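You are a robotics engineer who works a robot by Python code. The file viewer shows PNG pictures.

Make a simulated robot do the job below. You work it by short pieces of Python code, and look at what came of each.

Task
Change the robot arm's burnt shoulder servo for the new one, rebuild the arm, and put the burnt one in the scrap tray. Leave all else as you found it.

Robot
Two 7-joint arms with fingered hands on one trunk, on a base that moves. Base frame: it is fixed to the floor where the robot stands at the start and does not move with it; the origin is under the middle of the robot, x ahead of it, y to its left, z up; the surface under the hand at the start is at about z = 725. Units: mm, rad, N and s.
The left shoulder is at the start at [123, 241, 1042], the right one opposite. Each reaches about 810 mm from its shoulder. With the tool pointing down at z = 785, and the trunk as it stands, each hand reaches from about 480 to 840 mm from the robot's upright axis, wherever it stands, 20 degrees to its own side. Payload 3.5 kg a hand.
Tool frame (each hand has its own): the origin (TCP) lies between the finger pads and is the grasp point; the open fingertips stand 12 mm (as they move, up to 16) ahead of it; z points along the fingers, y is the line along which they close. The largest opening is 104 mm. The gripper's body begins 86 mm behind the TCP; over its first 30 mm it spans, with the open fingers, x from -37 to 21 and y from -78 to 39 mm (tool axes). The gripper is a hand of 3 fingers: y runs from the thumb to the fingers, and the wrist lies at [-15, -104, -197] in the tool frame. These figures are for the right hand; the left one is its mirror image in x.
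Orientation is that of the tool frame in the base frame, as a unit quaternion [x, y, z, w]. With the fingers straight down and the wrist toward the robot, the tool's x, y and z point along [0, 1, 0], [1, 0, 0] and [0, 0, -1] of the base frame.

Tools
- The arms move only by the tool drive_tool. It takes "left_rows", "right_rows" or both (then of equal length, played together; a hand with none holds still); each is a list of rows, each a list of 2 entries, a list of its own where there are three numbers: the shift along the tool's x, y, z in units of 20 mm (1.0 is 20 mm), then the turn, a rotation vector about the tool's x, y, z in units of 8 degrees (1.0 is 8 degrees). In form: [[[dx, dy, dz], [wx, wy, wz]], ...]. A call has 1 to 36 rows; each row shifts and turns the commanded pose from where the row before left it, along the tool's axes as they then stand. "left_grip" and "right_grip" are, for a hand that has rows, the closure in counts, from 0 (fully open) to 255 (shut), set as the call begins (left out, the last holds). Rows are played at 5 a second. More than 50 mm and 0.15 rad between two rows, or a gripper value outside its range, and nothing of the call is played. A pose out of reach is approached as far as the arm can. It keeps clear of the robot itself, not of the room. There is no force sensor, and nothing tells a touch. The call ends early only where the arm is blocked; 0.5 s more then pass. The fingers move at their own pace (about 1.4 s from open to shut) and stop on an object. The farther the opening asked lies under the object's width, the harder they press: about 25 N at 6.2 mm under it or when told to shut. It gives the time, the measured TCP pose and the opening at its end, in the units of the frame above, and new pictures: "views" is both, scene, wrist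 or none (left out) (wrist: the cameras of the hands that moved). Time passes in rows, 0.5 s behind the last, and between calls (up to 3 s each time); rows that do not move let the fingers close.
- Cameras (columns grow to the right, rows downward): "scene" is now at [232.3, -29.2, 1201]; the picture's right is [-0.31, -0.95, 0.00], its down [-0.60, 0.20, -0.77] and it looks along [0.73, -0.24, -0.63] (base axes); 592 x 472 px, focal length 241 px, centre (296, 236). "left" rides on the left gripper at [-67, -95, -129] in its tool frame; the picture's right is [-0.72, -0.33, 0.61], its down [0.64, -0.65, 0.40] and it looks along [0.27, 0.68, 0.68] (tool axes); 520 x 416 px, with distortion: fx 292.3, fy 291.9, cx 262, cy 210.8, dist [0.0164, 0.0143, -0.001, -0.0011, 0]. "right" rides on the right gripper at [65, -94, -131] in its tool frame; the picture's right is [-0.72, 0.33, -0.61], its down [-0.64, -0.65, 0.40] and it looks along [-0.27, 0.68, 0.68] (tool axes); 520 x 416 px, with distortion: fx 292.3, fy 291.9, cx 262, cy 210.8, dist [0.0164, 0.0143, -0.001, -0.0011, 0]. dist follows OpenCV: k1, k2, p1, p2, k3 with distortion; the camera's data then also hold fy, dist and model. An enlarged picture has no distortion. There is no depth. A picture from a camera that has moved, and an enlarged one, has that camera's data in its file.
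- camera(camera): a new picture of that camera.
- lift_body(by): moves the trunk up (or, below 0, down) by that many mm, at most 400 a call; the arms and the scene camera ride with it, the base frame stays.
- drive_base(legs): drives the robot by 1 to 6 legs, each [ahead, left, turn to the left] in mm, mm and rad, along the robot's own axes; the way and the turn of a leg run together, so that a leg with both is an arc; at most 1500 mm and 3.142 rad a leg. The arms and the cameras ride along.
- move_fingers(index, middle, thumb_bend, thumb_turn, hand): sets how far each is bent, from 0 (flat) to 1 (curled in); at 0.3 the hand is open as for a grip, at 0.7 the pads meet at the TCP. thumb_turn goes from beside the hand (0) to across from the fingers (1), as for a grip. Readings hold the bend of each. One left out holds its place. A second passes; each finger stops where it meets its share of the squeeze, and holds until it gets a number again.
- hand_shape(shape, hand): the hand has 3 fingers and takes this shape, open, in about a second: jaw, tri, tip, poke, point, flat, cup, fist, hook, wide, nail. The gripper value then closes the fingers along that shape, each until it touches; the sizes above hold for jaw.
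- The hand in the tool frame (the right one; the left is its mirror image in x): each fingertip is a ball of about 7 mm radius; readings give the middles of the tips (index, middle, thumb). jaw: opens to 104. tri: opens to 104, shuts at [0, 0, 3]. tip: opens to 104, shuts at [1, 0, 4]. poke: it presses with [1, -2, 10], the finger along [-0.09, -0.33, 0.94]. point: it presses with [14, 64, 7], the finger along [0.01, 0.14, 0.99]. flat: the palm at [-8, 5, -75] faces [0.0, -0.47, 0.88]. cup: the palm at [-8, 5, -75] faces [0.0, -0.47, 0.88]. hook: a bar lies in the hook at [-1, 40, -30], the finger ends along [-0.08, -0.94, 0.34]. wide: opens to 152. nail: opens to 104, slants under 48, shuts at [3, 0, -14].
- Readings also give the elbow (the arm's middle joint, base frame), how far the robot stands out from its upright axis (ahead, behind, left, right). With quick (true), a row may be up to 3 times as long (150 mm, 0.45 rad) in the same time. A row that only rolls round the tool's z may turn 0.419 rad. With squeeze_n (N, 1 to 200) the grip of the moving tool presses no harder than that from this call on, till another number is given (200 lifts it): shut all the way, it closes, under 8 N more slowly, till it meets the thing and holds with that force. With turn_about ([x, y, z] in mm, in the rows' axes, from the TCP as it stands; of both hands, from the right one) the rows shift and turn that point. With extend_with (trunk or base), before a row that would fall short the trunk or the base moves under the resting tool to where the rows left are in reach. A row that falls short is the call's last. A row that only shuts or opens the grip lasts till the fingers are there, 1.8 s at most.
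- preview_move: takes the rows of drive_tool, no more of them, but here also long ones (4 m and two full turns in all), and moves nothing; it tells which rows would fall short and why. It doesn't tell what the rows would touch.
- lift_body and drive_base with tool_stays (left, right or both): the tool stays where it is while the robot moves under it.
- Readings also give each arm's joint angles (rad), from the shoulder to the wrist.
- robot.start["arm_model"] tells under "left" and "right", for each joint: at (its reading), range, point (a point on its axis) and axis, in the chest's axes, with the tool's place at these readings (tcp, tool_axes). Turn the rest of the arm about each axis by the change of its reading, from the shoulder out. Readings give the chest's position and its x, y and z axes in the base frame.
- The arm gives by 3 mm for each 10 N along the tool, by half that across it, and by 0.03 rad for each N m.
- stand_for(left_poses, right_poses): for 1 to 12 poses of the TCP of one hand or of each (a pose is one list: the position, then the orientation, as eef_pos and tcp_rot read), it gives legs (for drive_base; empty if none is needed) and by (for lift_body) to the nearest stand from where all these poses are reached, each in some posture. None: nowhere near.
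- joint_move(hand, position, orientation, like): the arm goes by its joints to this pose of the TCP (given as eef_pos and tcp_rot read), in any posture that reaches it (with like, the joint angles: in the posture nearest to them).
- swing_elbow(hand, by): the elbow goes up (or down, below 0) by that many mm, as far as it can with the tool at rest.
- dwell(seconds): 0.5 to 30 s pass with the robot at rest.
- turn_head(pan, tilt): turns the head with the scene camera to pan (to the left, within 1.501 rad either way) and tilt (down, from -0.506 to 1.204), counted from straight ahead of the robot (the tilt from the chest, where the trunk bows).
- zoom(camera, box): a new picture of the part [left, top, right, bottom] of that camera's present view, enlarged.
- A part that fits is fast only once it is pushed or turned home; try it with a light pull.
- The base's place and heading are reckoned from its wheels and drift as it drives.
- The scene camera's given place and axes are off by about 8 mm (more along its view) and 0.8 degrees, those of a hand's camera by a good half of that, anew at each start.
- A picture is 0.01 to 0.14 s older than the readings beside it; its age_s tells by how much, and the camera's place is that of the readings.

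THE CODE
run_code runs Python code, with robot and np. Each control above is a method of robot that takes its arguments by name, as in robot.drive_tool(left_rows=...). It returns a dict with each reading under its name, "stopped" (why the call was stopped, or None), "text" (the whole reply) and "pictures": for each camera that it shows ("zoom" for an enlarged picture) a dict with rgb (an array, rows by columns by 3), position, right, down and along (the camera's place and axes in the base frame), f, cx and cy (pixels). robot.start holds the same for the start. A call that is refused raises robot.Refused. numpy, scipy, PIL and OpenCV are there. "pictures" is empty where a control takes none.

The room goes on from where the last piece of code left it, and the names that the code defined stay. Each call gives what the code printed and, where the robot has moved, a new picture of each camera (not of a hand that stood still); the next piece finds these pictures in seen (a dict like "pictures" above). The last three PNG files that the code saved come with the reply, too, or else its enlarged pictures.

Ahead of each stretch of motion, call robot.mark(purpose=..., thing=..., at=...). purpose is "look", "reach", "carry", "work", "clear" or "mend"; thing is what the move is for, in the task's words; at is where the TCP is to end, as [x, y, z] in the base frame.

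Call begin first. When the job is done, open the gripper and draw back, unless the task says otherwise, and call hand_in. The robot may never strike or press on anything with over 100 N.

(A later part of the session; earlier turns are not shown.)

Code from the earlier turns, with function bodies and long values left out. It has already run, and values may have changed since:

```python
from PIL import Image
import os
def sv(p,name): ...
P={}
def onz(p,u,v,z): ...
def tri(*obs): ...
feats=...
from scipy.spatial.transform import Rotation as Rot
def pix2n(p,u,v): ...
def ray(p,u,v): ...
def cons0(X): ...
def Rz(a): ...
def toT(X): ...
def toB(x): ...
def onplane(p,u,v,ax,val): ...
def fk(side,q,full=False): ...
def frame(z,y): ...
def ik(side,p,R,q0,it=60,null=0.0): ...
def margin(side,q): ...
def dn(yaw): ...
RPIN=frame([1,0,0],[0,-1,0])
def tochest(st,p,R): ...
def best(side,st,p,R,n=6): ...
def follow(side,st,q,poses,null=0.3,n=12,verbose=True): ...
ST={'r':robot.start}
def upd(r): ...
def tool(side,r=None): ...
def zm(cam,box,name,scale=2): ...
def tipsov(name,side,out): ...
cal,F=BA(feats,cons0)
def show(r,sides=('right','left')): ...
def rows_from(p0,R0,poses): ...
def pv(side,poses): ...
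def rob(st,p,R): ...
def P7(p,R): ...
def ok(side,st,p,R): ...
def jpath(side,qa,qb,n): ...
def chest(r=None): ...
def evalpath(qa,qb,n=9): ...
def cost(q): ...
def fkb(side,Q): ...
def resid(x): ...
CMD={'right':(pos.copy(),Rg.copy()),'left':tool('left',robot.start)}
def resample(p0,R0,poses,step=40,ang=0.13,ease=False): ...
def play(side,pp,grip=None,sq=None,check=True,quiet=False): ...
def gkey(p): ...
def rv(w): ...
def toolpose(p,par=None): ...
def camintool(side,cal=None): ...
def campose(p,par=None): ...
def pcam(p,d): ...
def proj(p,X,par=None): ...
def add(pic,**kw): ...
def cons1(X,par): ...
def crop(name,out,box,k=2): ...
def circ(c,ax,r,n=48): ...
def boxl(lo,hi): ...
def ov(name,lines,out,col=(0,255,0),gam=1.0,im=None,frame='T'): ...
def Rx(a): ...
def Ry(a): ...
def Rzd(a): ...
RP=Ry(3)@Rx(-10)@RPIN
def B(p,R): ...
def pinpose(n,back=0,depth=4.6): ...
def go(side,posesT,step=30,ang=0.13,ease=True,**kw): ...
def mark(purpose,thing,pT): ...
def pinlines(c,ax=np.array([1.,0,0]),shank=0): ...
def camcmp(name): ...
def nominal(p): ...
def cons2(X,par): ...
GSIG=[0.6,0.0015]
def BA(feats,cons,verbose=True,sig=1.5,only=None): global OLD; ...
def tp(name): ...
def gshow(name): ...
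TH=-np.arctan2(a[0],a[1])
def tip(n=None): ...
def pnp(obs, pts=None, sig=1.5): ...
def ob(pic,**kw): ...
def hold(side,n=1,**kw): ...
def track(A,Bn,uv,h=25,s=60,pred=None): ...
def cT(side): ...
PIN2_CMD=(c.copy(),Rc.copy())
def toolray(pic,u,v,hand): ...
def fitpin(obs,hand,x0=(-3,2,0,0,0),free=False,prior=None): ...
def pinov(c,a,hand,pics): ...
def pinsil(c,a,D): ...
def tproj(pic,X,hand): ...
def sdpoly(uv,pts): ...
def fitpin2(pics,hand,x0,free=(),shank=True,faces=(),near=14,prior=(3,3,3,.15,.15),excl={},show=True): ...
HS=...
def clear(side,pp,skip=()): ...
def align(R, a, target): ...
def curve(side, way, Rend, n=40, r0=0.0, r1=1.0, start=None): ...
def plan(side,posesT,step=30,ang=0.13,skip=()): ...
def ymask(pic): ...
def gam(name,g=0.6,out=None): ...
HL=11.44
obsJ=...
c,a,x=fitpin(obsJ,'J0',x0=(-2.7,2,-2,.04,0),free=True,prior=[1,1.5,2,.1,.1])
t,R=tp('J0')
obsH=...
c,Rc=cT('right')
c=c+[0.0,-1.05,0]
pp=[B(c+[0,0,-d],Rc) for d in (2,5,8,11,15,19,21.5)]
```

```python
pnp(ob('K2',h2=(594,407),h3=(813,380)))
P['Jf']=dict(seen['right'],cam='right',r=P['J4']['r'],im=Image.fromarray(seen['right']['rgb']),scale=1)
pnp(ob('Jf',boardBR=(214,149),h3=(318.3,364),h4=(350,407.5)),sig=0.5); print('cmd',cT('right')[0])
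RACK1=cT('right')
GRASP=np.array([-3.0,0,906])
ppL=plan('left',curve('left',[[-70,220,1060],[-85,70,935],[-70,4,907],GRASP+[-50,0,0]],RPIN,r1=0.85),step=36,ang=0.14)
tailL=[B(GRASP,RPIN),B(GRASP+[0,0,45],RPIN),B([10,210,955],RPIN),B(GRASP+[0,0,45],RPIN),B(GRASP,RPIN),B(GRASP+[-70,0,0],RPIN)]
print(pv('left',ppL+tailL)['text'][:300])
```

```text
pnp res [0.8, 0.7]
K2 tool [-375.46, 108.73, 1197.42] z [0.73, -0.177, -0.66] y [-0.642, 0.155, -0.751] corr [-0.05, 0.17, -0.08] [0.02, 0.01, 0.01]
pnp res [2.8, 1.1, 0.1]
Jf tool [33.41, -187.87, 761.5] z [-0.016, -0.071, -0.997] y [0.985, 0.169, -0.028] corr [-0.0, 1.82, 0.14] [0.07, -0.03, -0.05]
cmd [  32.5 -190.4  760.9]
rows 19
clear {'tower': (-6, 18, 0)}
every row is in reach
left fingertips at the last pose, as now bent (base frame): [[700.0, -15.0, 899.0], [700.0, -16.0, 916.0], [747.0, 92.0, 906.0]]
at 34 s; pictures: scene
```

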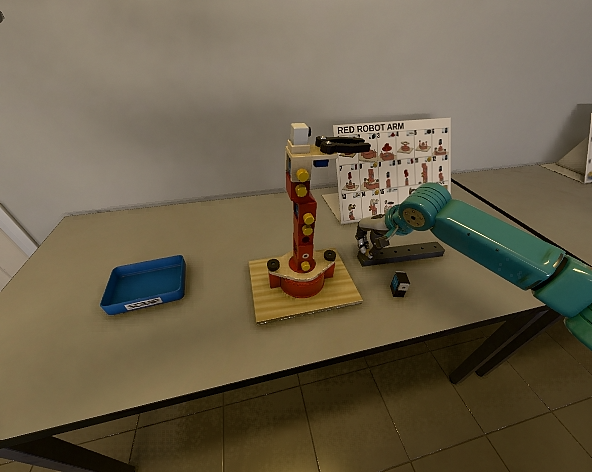

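```python
def play2(ppr,ppl,gr=None,gl=None,sq=None,check=True):
    n=max(len(ppr),len(ppl)); ppr=list(ppr)+[ppr[-1]]*(n-len(ppr)); ppl=list(ppl)+[ppl[-1]]*(n-len(ppl))
    kw=dict(right_rows=rows_from(*CMD['right'],ppr),left_rows=rows_from(*CMD['left'],ppl))
    if check:
        t=robot.preview_move(**kw)['text']
        if 'fall short' in t: print('NOT PLAYED',t); return None
    if gr is not None: kw['right_grip']=int(gr)
    if gl is not None: kw['left_grip']=int(gl)
    if sq is not None: kw['squeeze_n']=sq
    r=upd(robot.drive_tool(**kw)); CMD['right']=ppr[-1]; CMD['left']=ppl[-1]; show(r)
    for s in ('right','left'):
        t,R=tool(s); print(s,'meas-cmd',((t-CMD[s][0])@Rz(TH)).round(2).tolist(),np.degrees(Rot.from_matrix(R@CMD[s][1].T).as_rotvec()@Rz(TH)).round(2).tolist())
    if r['stopped']: print('STOPPED',r['text'])
    return r
c,Rc=cT('right')
ppR=[B(c+[0,0,d],Rc) for d in (0,0,0,0,3,10,22,36,46,50)]
mark('reach','upper part of the robot arm',GRASP)
r=play2(ppR,ppL,gr=178,gl=125)
zm('left',[150,130,450,370],'L0'); zm('scene',[260,160,380,256],'K3')
```

```text
t 38.2 stopped None base [295.7, 389.8, -0.514] chest [384.2, 339.9, 1049.2]
right T [  34.4 -188.4  810.7] z [-0.015, -0.071, -0.997] y [0.985, 0.17, -0.027] w 30.8 tips [[6.5, 22.9, 3.8], [-11.6, 22.9, 3.8], [-0.1, -24.0, 3.7]] 
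   q [1.429, 0.796, -1.021, 1.536, 0.981, -1.225, 0.361] elbow [-310.8 -324.2  959.8]
left T [-52.8   0.8 905.8] z [1.0, 0.002, -0.0] y [0.002, -1.0, 0.0] w 51.7 tips [[-5.3, 33.0, 4.5], [10.0, 34.4, 3.4], [0.2, -34.3, 2.9]] 
   q [1.862, 0.091, -2.004, 1.988, -0.258, -1.395, 0.4] elbow [-164.9  348.5 1032. ]
right meas-cmd [1.89, 1.94, -0.19] [-0.05, -0.17, -0.15]
left meas-cmd [0.25, 0.78, -0.2] [0.0, 0.0, 0.14]
at 38 s; pictures: scene, right, left, L0.png, K3.png
```

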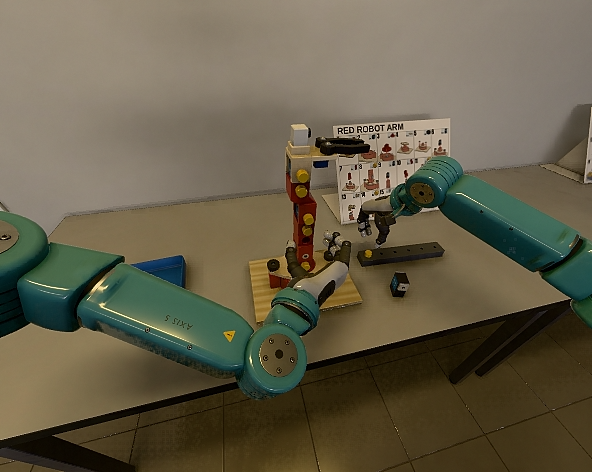

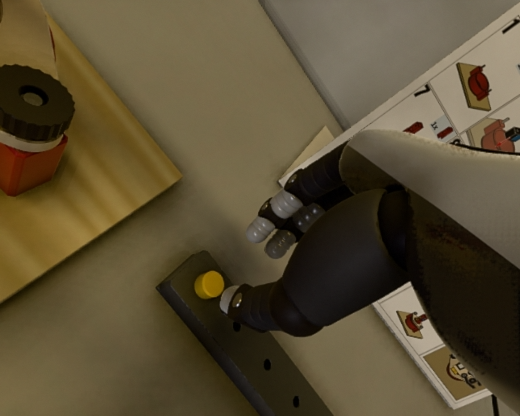

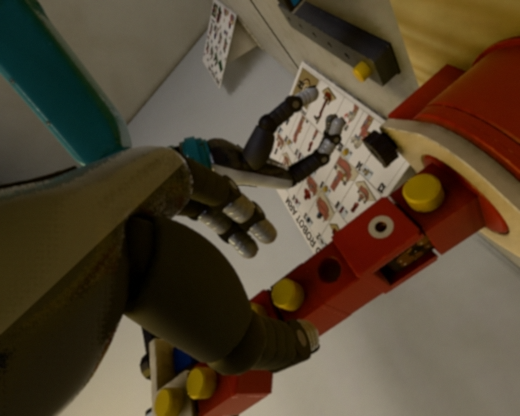

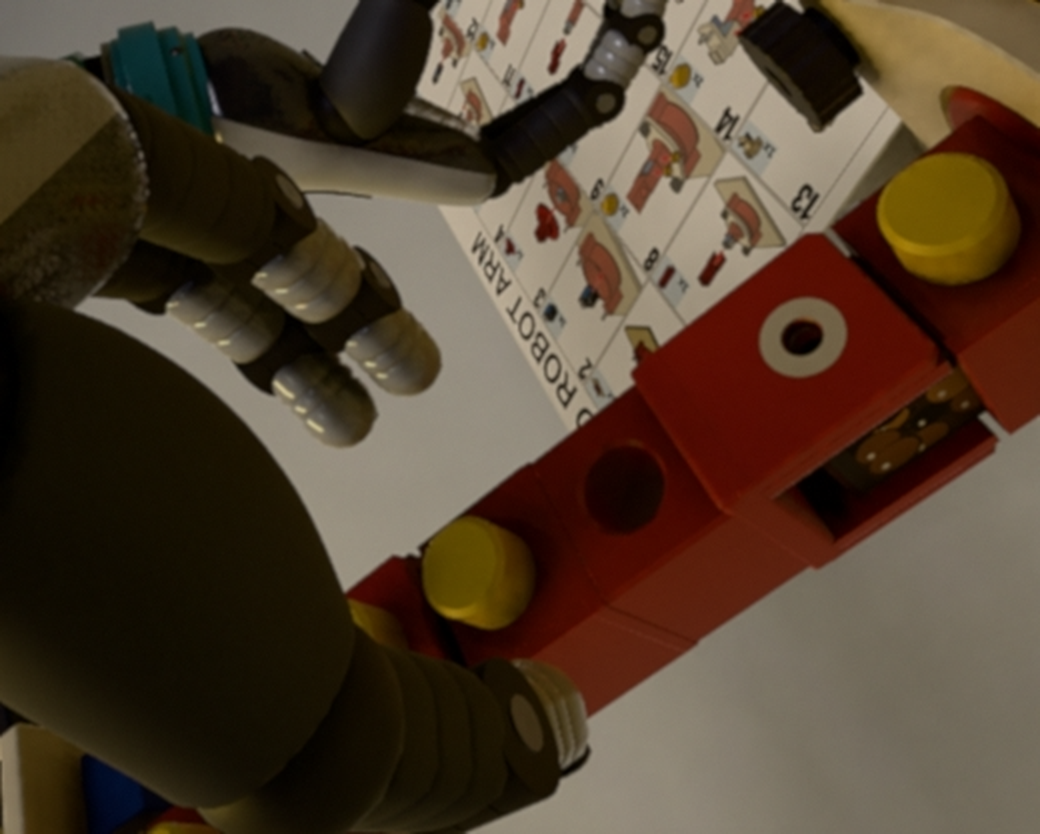

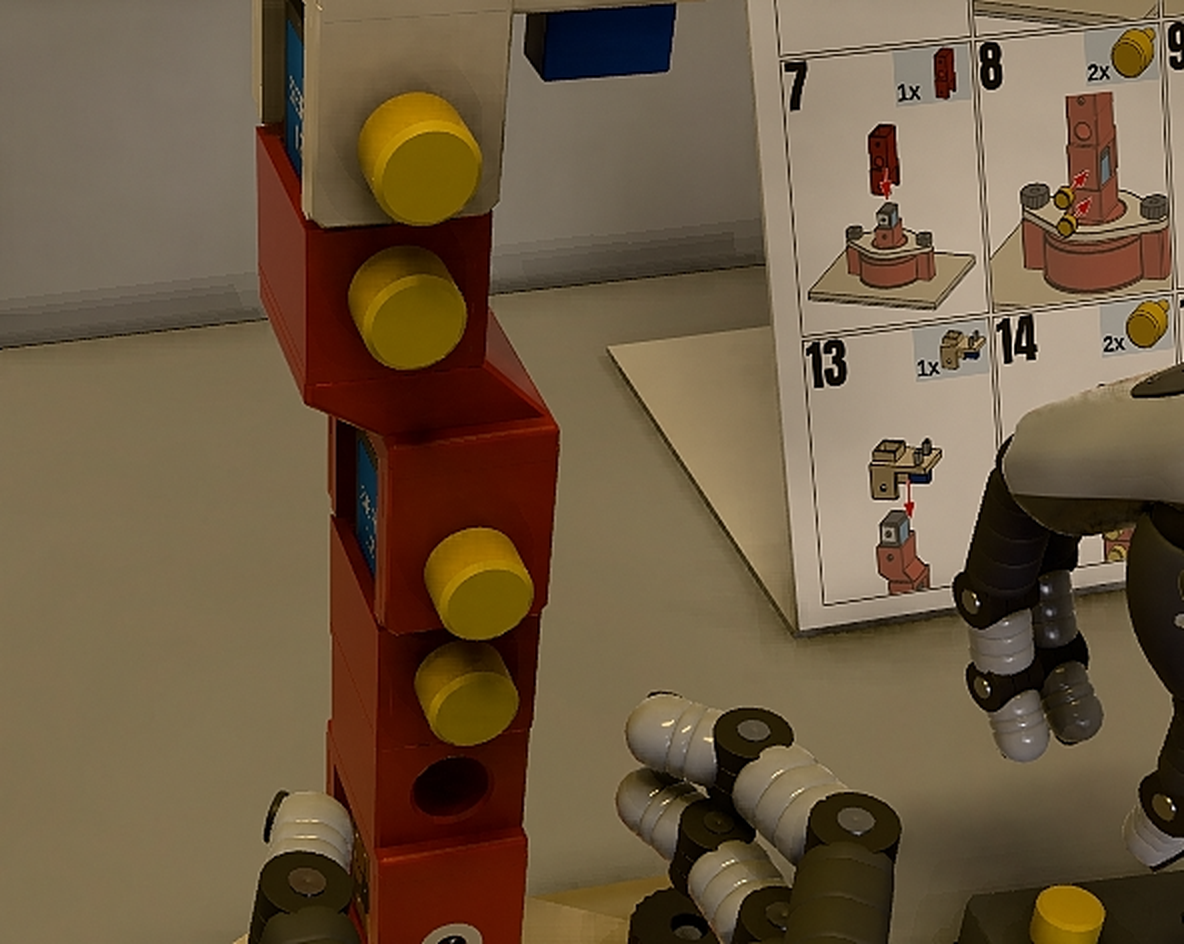

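```python
add('H8',hole2=(499,539),big2=(196,241)); add('G9',hole2=(528,385),big2=(528,143),knobL=(50,489),knobR=(886,354),boardBR=(958,263))
add('K3',big2=(451,785),pin3b=(472,711),gBL=(823,604),knobR=(686,926))
add('L0',hole2=(803,337),big2=(623,489),pin3b=(458,571),pin1=(935,201),skBLt=(1008,432),skFLt=(955,357))
TIPOBS=[('H3','H3',0,(510,224)),('H3','H3',1,(616,315)),('G0','H3',0,(891,330)),('G0','H3',1,(884,393)),('L0','L0',0,(410,364)),('L0','L0',1,(343,413)),('K3','L0',1,(659,728)),('K3','L0',0,(648,800))]
def cons2(X,par):
    r=cons1(X,par)
    for n,h,i,uv in TIPOBS:
        p=P[n]; nominal(p); ph=P[h]; t,R=toolpose(ph,par); r+=list((proj(p,t+R@np.array(ph['r'][ph['cam']+'_fingertips'][i]),par)-uv)/5)
    return r
GSIG[0]=0.8
BA(feats,cons2,only=['pin1','hole2','big2','pin3b','skBLt','skFLt','knobR','knobL','gBL'])
gshow('L0'); print('cmd',cT('left')[0])
tipsov('L0','left','o1.png'); tipsov('K3','left','o2.png')
a=Image.open('o1.png').crop((250,250,650,800)); b=Image.open('o2.png').crop((230,600,830,944)); o=Image.new('RGB',(1000,550)); o.paste(a,(0,0)); o.paste(b,(400,0)); o.save('o1.png'); os.remove('o2.png')
```

```text
scene [ 0.9 -6.8  6.2] [1.25, 0.22, -0.55] sd [0.7 0.7 0.9]
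right [0.4 2.9 1.9] [0.02, -0.03, -0.33] sd [0.4 0.4 0.8]
left [-7.6 -5.3  2.8] [0.16, 0.11, -0.25] sd [0.6 0.6 0.8]
old [-0.2 -1. ] 0.34 cost 104.0
knobL [  1.4  65.6 811.6] [0.9, 0.9, 2.0, 0.4, 0.2, 0.2, 1.4]
knobR [  1.3 -66.3 811.5] [0.5, 0.4, 2.6, 1.4, 0.7, 1.0, 0.4, 0.3, 0.6, 2.0]
pin1 [-30.8  -0.4 814.5] [1.1, 0.7, 0.9, 1.0, 1.7, 1.2, 4.1]
skFLt [-19.6  15.8 827.8] [0.8, 0.8, 1.9]
gBL [ 206.3 -194.3  736.1] [3.3, 0.6, 0.8, 0.7, 0.7]
skBLt [ 21.5  15.4 827.5] [0.9, 0.8, 1.4, 0.9]
hole2 [-23.2  -0.3 843.2] [0.9, 1.4, 1.0]
big2 [-18.2  -0.2 884.5] [1.1, 0.7, 1.8, 0.5]
pin3b [-32.    0.3 915.1] [1.1, 1.0]
L0 tool [-51.54, 1.19, 906.0] z [1.0, 0.002, 0.001] y [0.002, -1.0, -0.001] corr [0.35, 0.35, -0.12] [0.02, -0.02, 0.0]
cmd [-53.   0. 906.]
[-5.3, 33.0, 4.5] [401.7 361.1]
[10.0, 34.4, 3.4] [338.1 403.3]
[0.2, -34.3, 2.9] [523.9 713.5]
[-5.3, 33.0, 4.5] [653.  797.6]
[10.0, 34.4, 3.4] [669.4 739.2]
[0.2, -34.3, 2.9] [314.2 834.4]
at 38 s; pictures: o1.png
```

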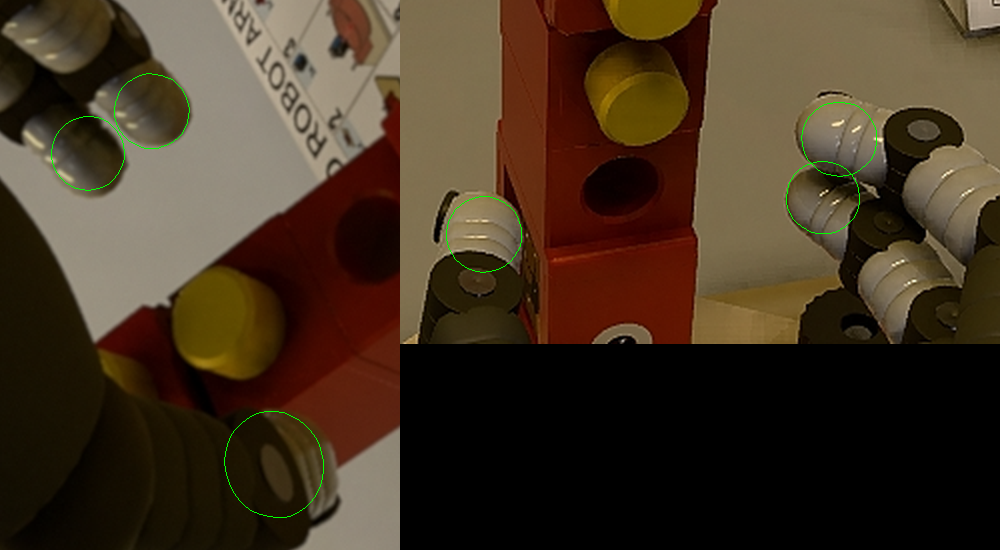

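```python
GRASP=np.array([-3.0,-0.5,906])
r=go('left',[(GRASP,RPIN)],step=16)
LB=[225,110,455,294]; SB=[255,112,385,216]
zm('left',LB,'L1'); zm('scene',SB,'K4')
r=hold('left',grip=255,sq=25)
zm('left',LB,'L2'); zm('scene',SB,'K5')
def anag(A,Bn,out):
    a=np.asarray(P[A]['im'].convert('L'),float); b=np.asarray(P[Bn]['im'].convert('L'),float)
    Image.fromarray((255*(np.dstack([a,b,b])/255)**0.7).astype(np.uint8)).save(out)
for n in ('L1','K4','K5'): os.remove(n+'.png')
anag('L1','L2','o1.png'); anag('K4','K5','o2.png')
```

```text
t 39.8 stopped None base [295.7, 389.8, -0.514] chest [385.4, 340.5, 1047.9]
left T [ -3.2   0.  905.8] z [1.0, 0.002, -0.003] y [0.002, -1.0, 0.001] w 51.7 tips [[-5.3, 33.0, 4.5], [10.0, 34.4, 3.4], [0.2, -34.3, 2.9]] 
   q [1.885, 0.122, -2.002, 1.852, -0.264, -1.227, 0.447] elbow [-161.9  355.6 1032.8]
   rows 6 meas-cmd (T axes) [-0.19, 0.55, -0.2] deg [-0.03, 0.16, 0.14]
t 41.5 stopped None base [295.7, 389.7, -0.515] chest [385.5, 340.4, 1047.9]
left T [ -3.1  -0.1 905.3] z [1.0, 0.003, -0.001] y [0.003, -1.0, 0.0] w 25.2 tips [[-7.5, 20.0, 3.7], [10.4, 19.1, 3.9], [0.0, -20.9, 3.1]] 
   q [1.885, 0.122, -2.002, 1.854, -0.264, -1.225, 0.445] elbow [-161.9  355.6 1032.8]
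   rows 1 meas-cmd (T axes) [-0.11, 0.36, -0.7] deg [-0.02, 0.08, 0.16]
at 42 s; pictures: scene, left, L2.png, o1.png, o2.png
```

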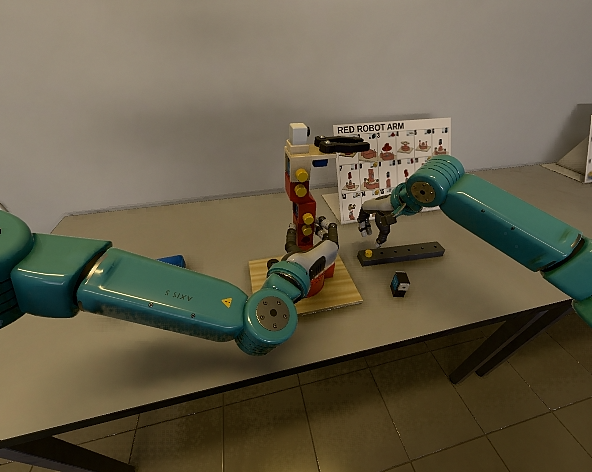

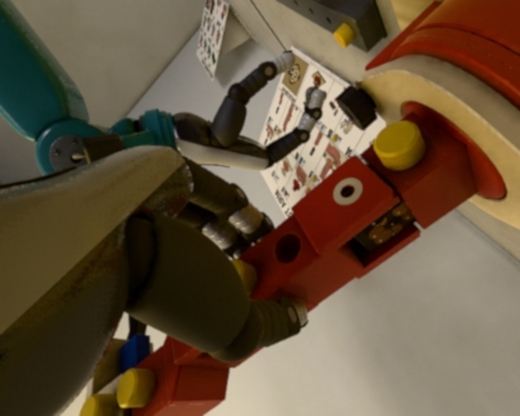

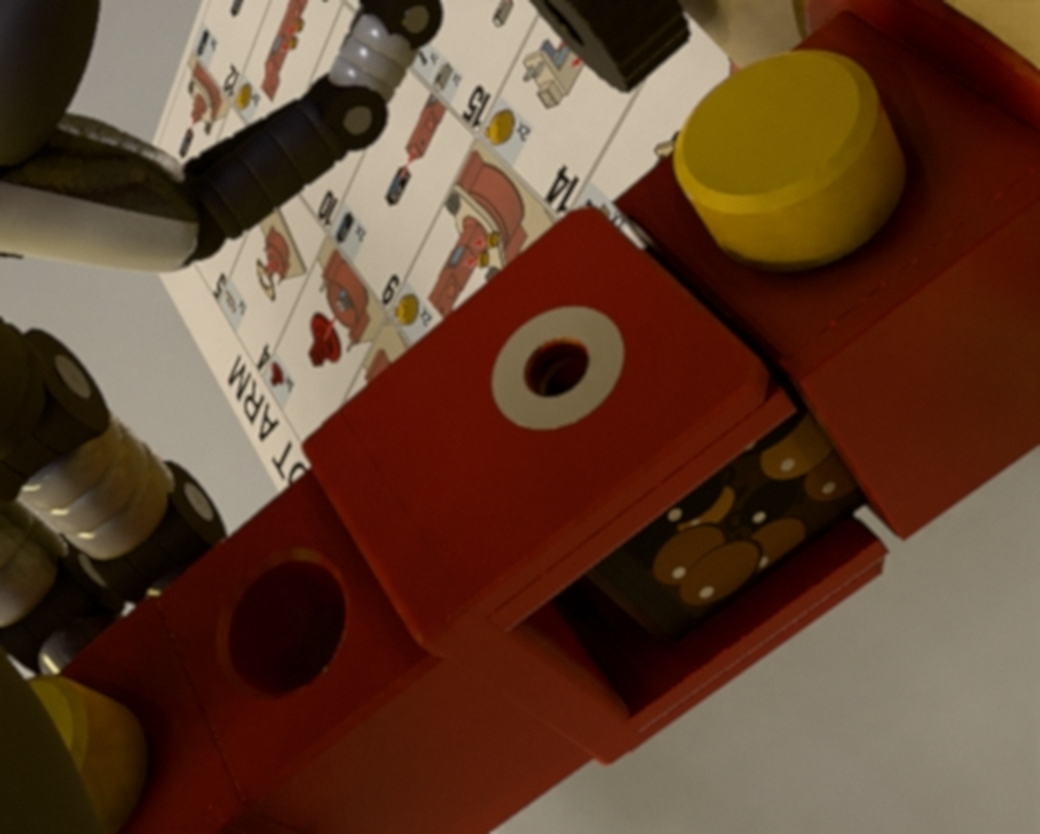

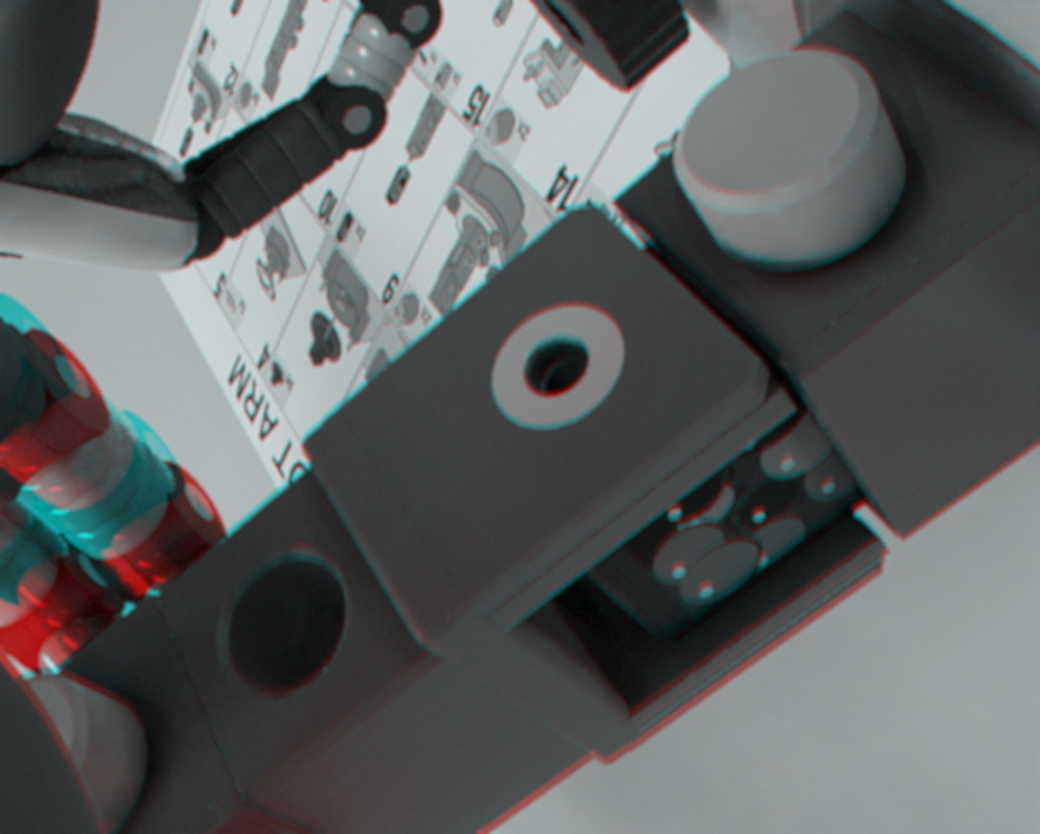

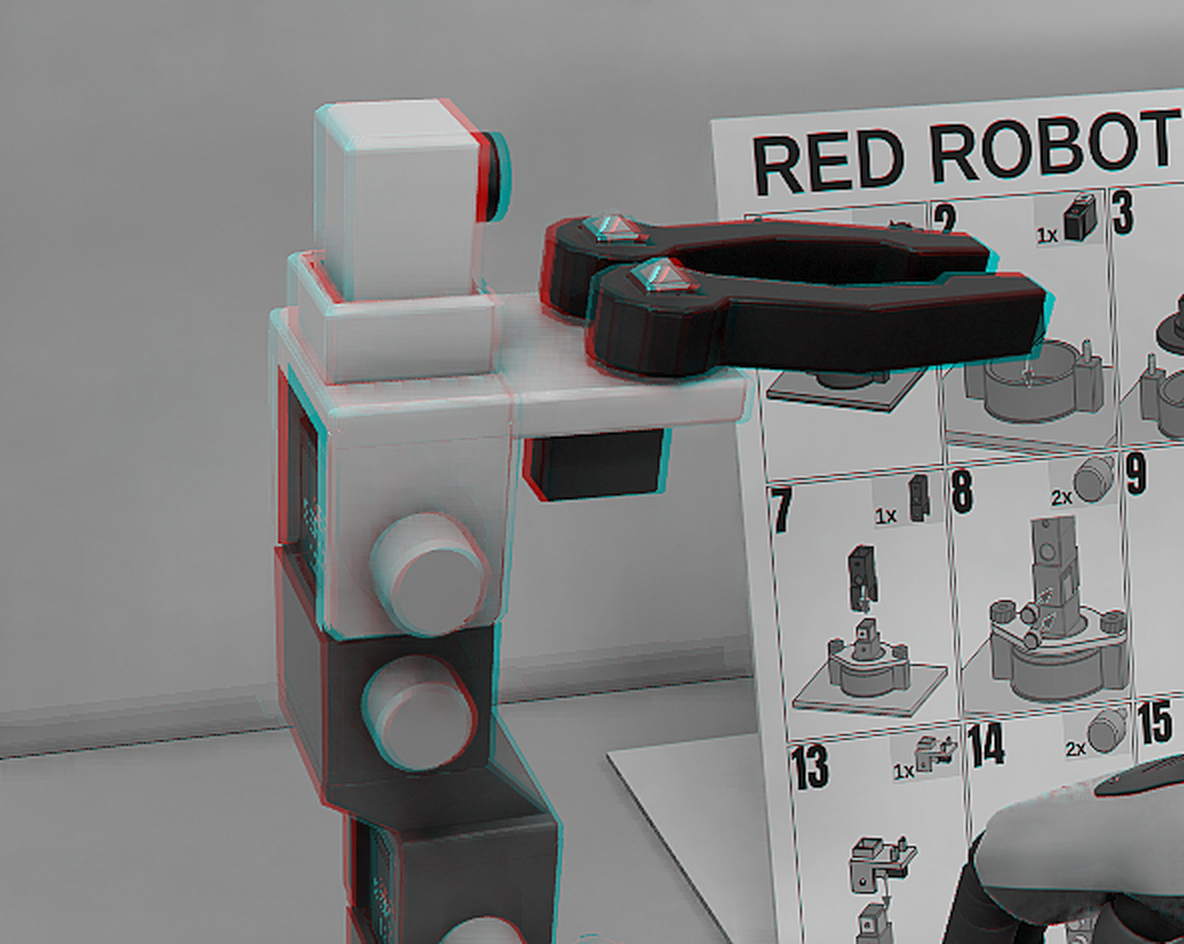

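```python
c,Rc=cT('left'); c=c+[0,-0.4,0]; TOWER_CMD=(c.copy(),Rc.copy())
mark('carry','upper part of the robot arm',c+[0,0,42])
r=play('left',[B(c+[0,0,d],Rc) for d in (1,3,6,10,15,21,28,34,39,42)])
zm('left',LB,'L3'); zm('scene',[255,100,385,204],'K6',scale=1); os.remove('L3.png')
anag('L2','L3','o1.png')
for uv in [(557,367),(288,624),(430,650),(610,750),(600,225)]: print(uv,track('L2','L3',uv,h=45))
```

```text
t 44.1 stopped None base [295.7, 389.7, -0.515] chest [384.5, 339.8, 1050.1]
left T [ -1.9  -0.9 947.6] z [1.0, 0.003, -0.001] y [0.003, -1.0, 0.0] w 24.3 tips [[-7.2, 19.1, 3.7], [10.4, 19.1, 3.9], [-1.4, -21.9, 3.3]] 
   q [1.965, 0.145, -1.944, 1.899, -0.166, -1.21, 0.401] elbow [-161.4  359.9 1063.3]
   rows 10 meas-cmd (T axes) [1.11, 0.0, -0.4] deg [-0.02, 0.08, 0.16]
(557, 367) (array([-60, -60]), 0.43)
(288, 624) (array([ 2.8, -2.3]), 0.92)
(430, 650) (array([ 6.8, -6.9]), 0.97)
(610, 750) (array([ 4.8, -5.9]), 1.0)
(600, 225) (array([31.2, 17.4]), 0.62)
at 45 s; pictures: scene, left, K6.png, o1.png
```

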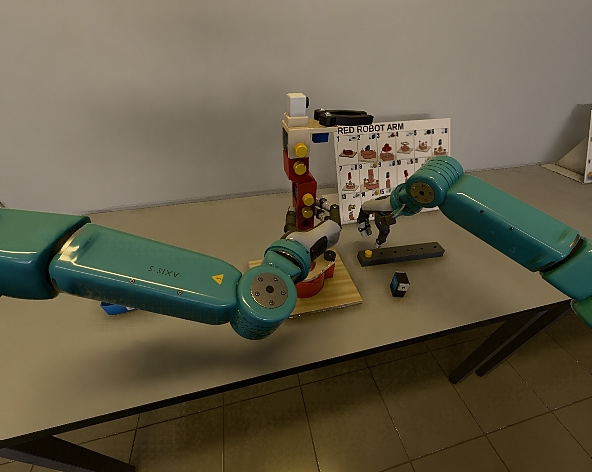

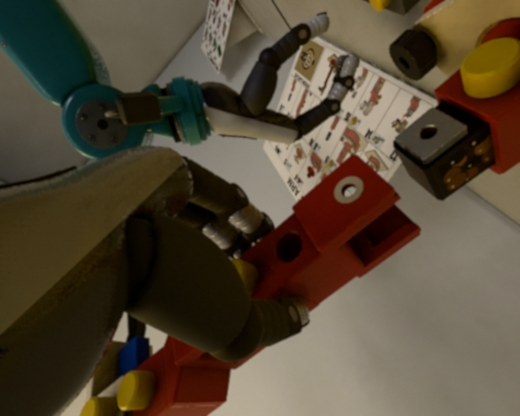

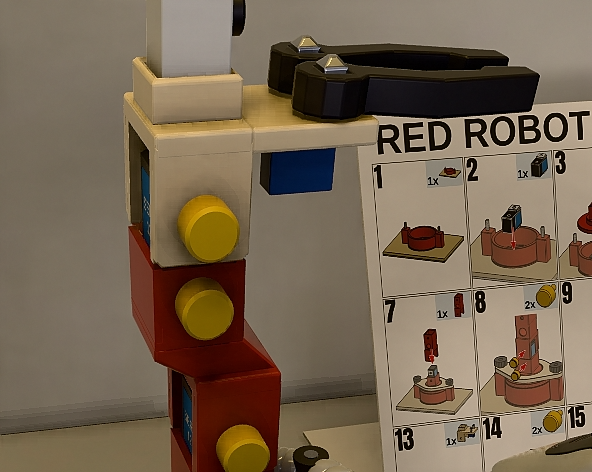

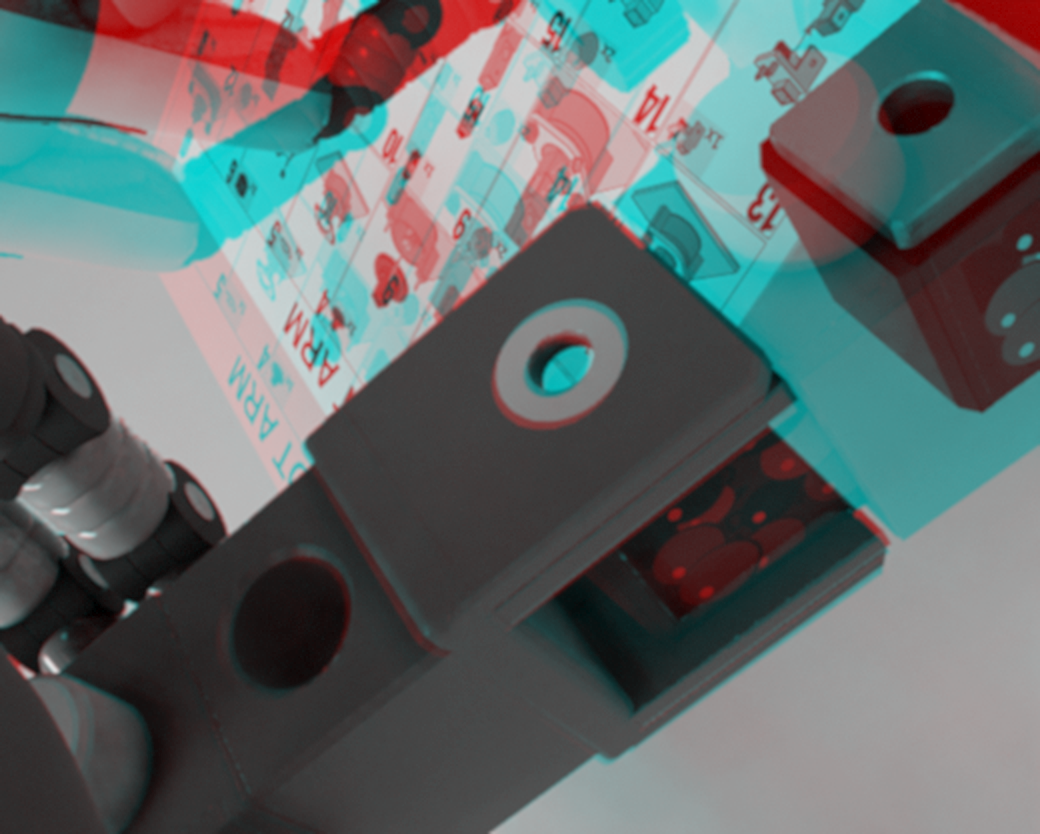

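```python
print('true H6',tp('H6')[0].round(2).tolist(),'cmd',(PIN2_CMD[0]-[0,1.3,0]).round(2).tolist(),'true H8',tp('H8')[0].round(2).tolist(), 'pin1',toT(F['pin1']).round(2).tolist(),'pin2',toT(F['pin2']).round(2).tolist())
offP=(tp('H6')[0]-(PIN2_CMD[0]-[0,1.3,0])+tp('H8')[0]-(PIN2_CMD[0]-[30,0,0]))/2; print(offP)
PIN_T=np.array([-2.55,1.4,4.3])
c,Rc=cT('left'); AWAY=np.array([5,215,c[2]])
ppL=resample(*CMD['left'],[B(AWAY,Rc)],step=20,ease=True)
w=np.array([0.2,0.5,0.8]+[1]*9+[0.8,0.5,0.2]); ppL=[B(c+(AWAY-c)*t,Rc) for t in np.cumsum(w)/w.sum()]
e=pinpose('pin1',20)[0]-offP
ppR=[CMD['right']]*2+plan('right',curve('right',[[-10,-170,845],[-70,-70,850],e+[-22,-6,8],e],RP,r0=0.05,r1=0.88),step=32,ang=0.135)
def handgap(ppR,ppL):
    n=max(len(ppR),len(ppL)); m=[]
    for i in range(n):
        pr,Rr=ppR[min(i,len(ppR)-1)]; pl,Rl=ppL[min(i,len(ppL)-1)]
        HLs=np.vstack([HS*[-1,1,1,1],[[-70,0,0,30],[-30,0,0,30],[40,0,0,36],[100,0,0,40],[150,40,0,35],[150,90,0,25]]])
        A=HS[:,:3]@Rr.T+pr; Bq=HLs[:,:3]@Rl.T+pl
        m.append(round(float((np.linalg.norm(A[:,None]-Bq[None],axis=2)-HS[:,3][:,None]-HLs[:,3][None]).min())))
    print('gap',m); return min(m)
if handgap(ppR,ppL)>40:
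    mark('reach','lower shoulder pin',pinpose('pin1')[0])
    r=play2(ppR,ppL)
    zm('right',[150,170,350,330],'H9'); zm('scene',[270,230,350,294],'K7')
```

```text
true H6 [-34.85, 1.72, 845.73] cmd [-35.86, 0.87, 846.21] true H8 [-65.29, 3.18, 846.0] pin1 [-30.8, -0.42, 814.48] pin2 [-34.73, -0.49, 843.1]
[ 0.8  0.9 -0.3]
rows 20
clear {'tower': (-8, 19, 0), 'base': (-13, 19, 0), 'board': (53, 19, 2), 'rack': (48, 0, 0), 'table': (28, 19, 7)}
gap [46, 55, 69, 88, 108, 126, 143, 157, 170, 181, 191, 199, 202, 200, 192, 178, 163, 149, 136, 126, 115, 109]
t 49.5 stopped None base [295.7, 389.7, -0.515] chest [384.7, 339.0, 1047.7]
right T [-50.6   2.  816.1] z [0.999, 0.002, -0.048] y [0.011, -0.985, 0.174] w 30.8 tips [[6.5, 22.9, 3.8], [-11.6, 22.9, 3.8], [-0.1, -24.0, 3.7]] 
   q [0.552, 0.096, -1.002, 1.758, -1.363, -1.58, 2.731] elbow [-416.7 -122.5  752. ]
left T [  4.9 214.8 947.5] z [1.0, 0.003, -0.001] y [0.003, -1.0, 0.0] w 23.6 tips [[-3.8, 20.3, 3.9], [9.9, 19.6, 3.9], [0.2, -21.0, 3.5]] 
   q [2.066, 0.904, -2.124, 2.307, -0.489, -0.906, 0.483] elbow [-242.2  572.9 1067.8]
right meas-cmd [0.6, 1.52, -1.21] [-0.06, -0.26, 0.14]
left meas-cmd [-0.06, -0.18, -0.5] [-0.02, 0.08, 0.16]
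at 49 s; pictures: scene, right, left, H9.png, K7.png
```

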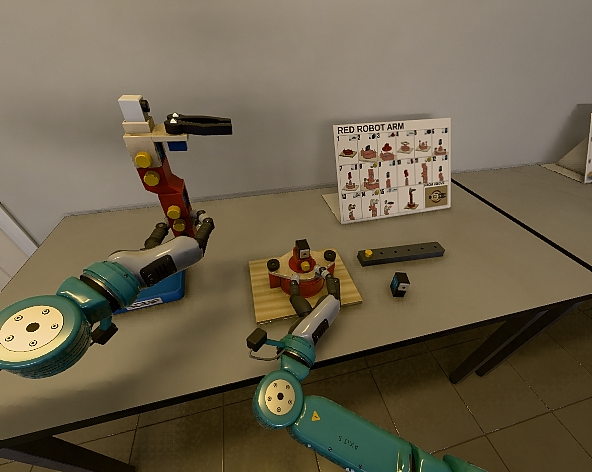

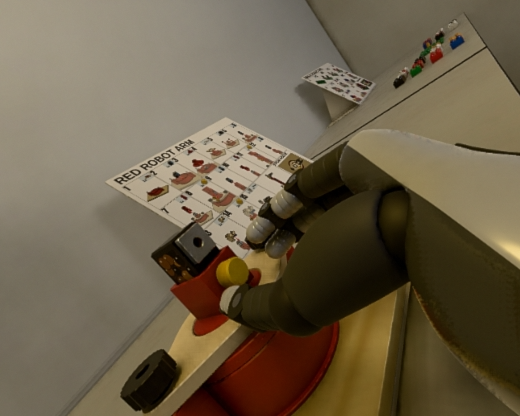

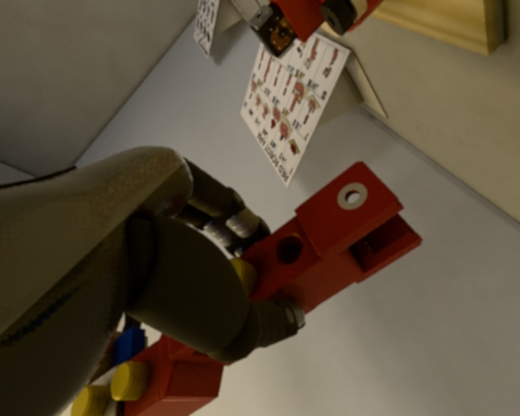

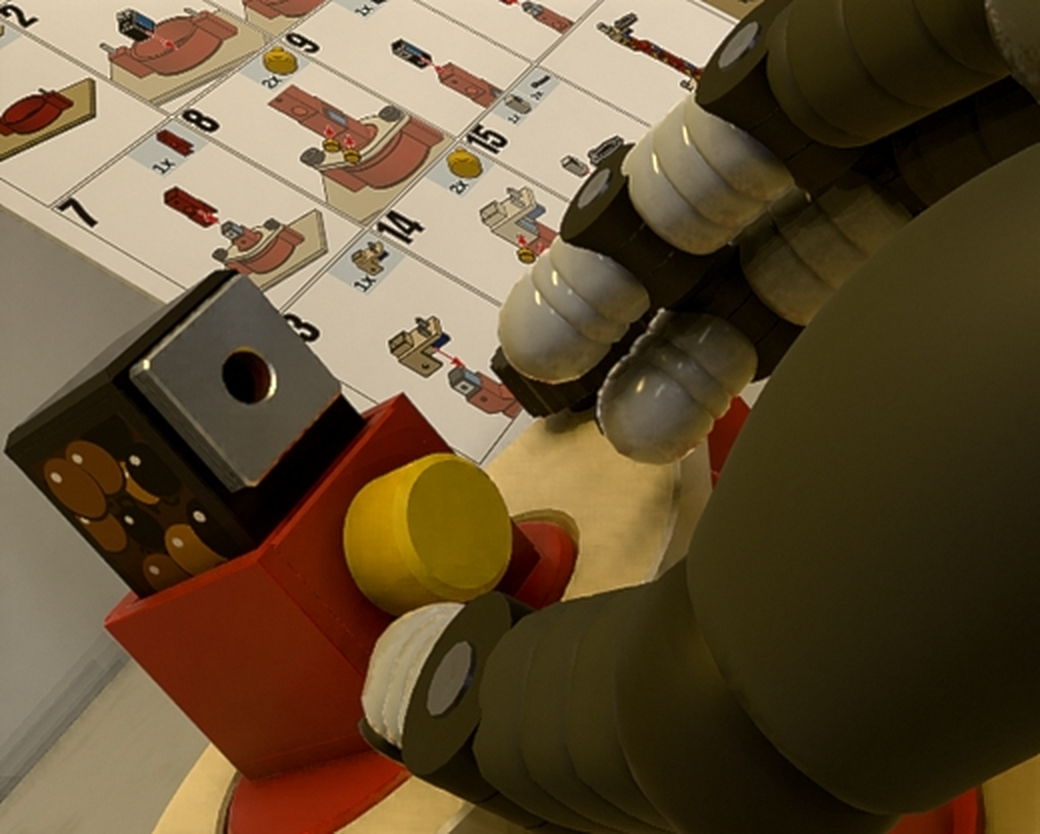

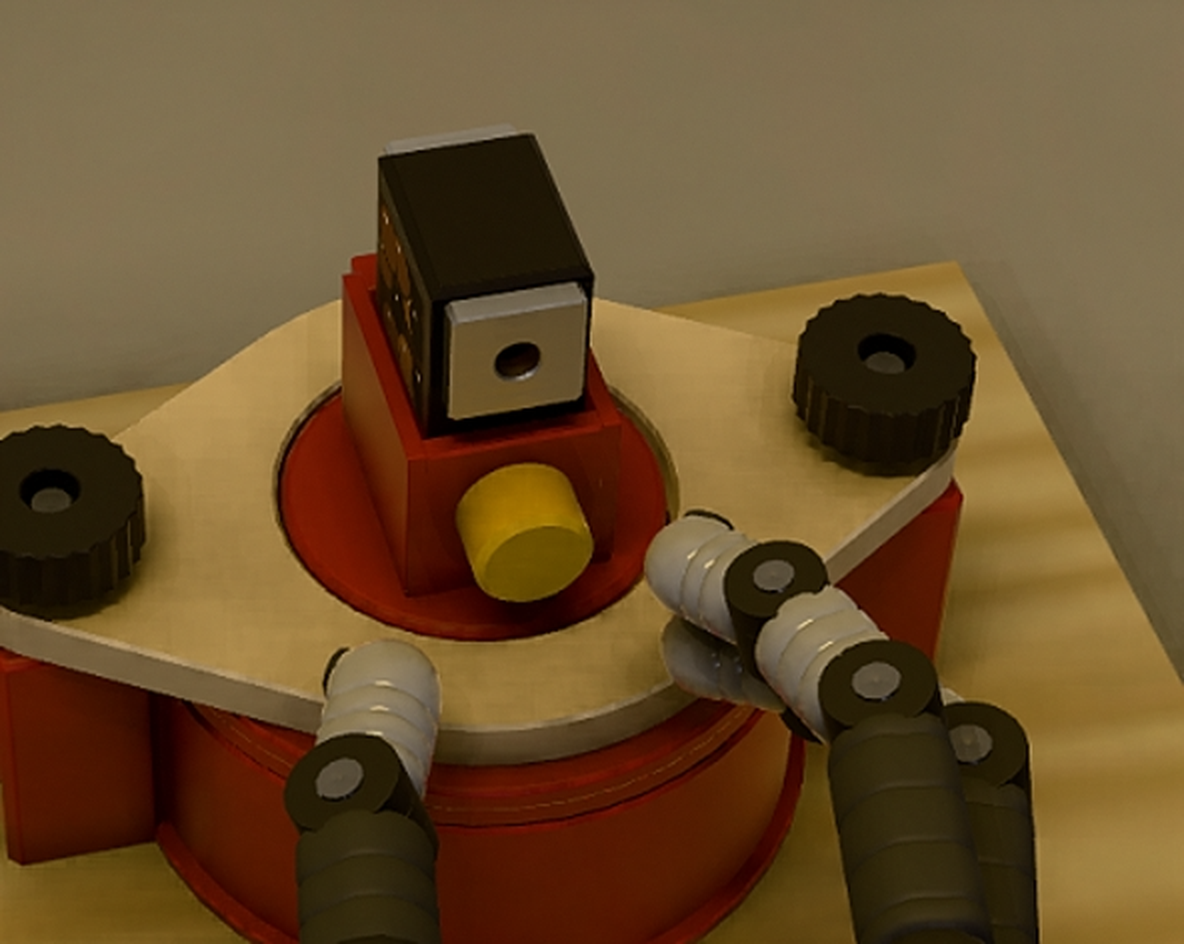

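```python
zm('left',LB,'L4'); os.remove('L4.png'); anag('L3','L4','o2.png')
for uv in [(288,624),(430,650),(610,750)]: print(uv,track('L3','L4',uv,h=45))
o=dict(pin1=(457,525),d1=(56,478),d2=(74,457),d3=(129,520),d4=(153,571),d5=(179,542),skBLt=(105,625))
pnp(ob('H9',**o)); print('cmd',cT('right')[0])
t,R=tp('H9'); e=(toT(F['pin1'])+[4.6-20,0,0]-t)@R-PIN_T; print('err tool axes',e.round(2).tolist(),'T axes',(R@e).round(2).tolist())
print(ST['r']['left_bend'])
```

```text
(288, 624) (array([ 0. , 12.1]), 0.95)
(430, 650) (array([ 0.2, 21. ]), 0.95)
(610, 750) (array([-8., 27.]), 0.99)
pnp res [0.6, 1.8, 2.4, 0.5, 1.3, 1.3, 2.7]
H9 tool [-50.47, 0.71, 815.25] z [0.999, 0.001, -0.049] y [0.01, -0.985, 0.175] corr [0.47, -1.72, -0.37] [0.01, -0.0, -0.02]
cmd [-51.2   0.5 817.3]
err tool axes [1.8, -0.39, 0.01] T axes [0.09, 0.69, 1.7]
[0.6, 0.6, 0.59, 1.0]
at 49 s; pictures: o2.png
```

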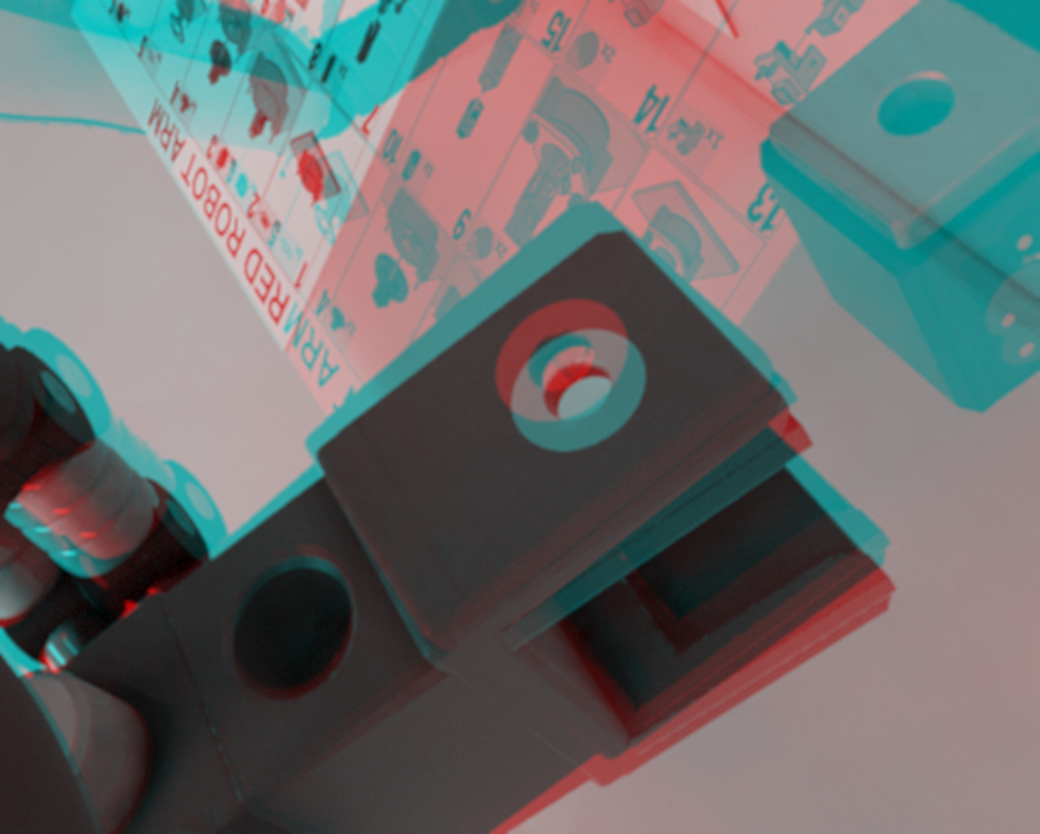

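```python
c,Rc=cT('right'); c=c+R@e
r=play('right',[B(c+[d,0,0],Rc) for d in (3,9,15,19,20)])
zm('right',[170,190,320,310],'M0'); 
pnp(ob('K7',knobL=(50,489),knobR=(886,353),boardBR=(958,262)))
t,R=tp('M0'); c0=(toT(F['pin1'])-t)@R; a0=np.array([1,0,0])@R
cc,aa,D=fitpin2(['M0'],'M0',np.r_[-2.55,1.4,-0.3,a0[:2]/a0[2]],shank=False,prior=(1,1,0.5,.005,.005),near=25)
zm('left',LB,'L5'); os.remove('L5.png')
for uv in [(288,636),(430,670),(602,777),(578,390)]: print(uv,track('L4','L5',uv,h=45))
```

```text
t 50.7 stopped None base [295.7, 389.7, -0.515] chest [384.8, 339.0, 1047.7]
right T [-30.5   3.  818.3] z [0.999, -0.001, -0.05] y [0.008, -0.985, 0.175] w 30.8 tips [[6.5, 22.9, 3.8], [-11.6, 22.9, 3.8], [-0.1, -24.0, 3.7]] 
   q [0.593, 0.072, -0.974, 1.696, -1.337, -1.548, 2.74] elbow [-399.  -118.2  758.6]
   rows 5 meas-cmd (T axes) [0.6, 1.84, -0.71] deg [-0.09, -0.12, -0.03]
pnp res [0.5, 0.2, 0.4]
K7 tool [-375.54, 108.69, 1197.98] z [0.73, -0.177, -0.66] y [-0.641, 0.155, -0.751] corr [-0.12, 0.13, 0.08] [-0.01, -0.01, 0.02]
pin c [-3.18, 1.87, -1.05] axis [0.047, 0.009, 0.999] tip [-1.92, 2.11, 25.97] {} sd [0.12, 0.18, 0.24, 0.0, 0.0]
(288, 636) (array([2.7, 1.5]), 0.96)
(430, 670) (array([2.2, 3.1]), 0.97)
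(602, 777) (array([ 7.8, -1.2]), 1.0)
(578, 390) (array([ 4.6, -0.9]), 0.99)
at 51 s; pictures: scene, right, M0.png, o1.png
```

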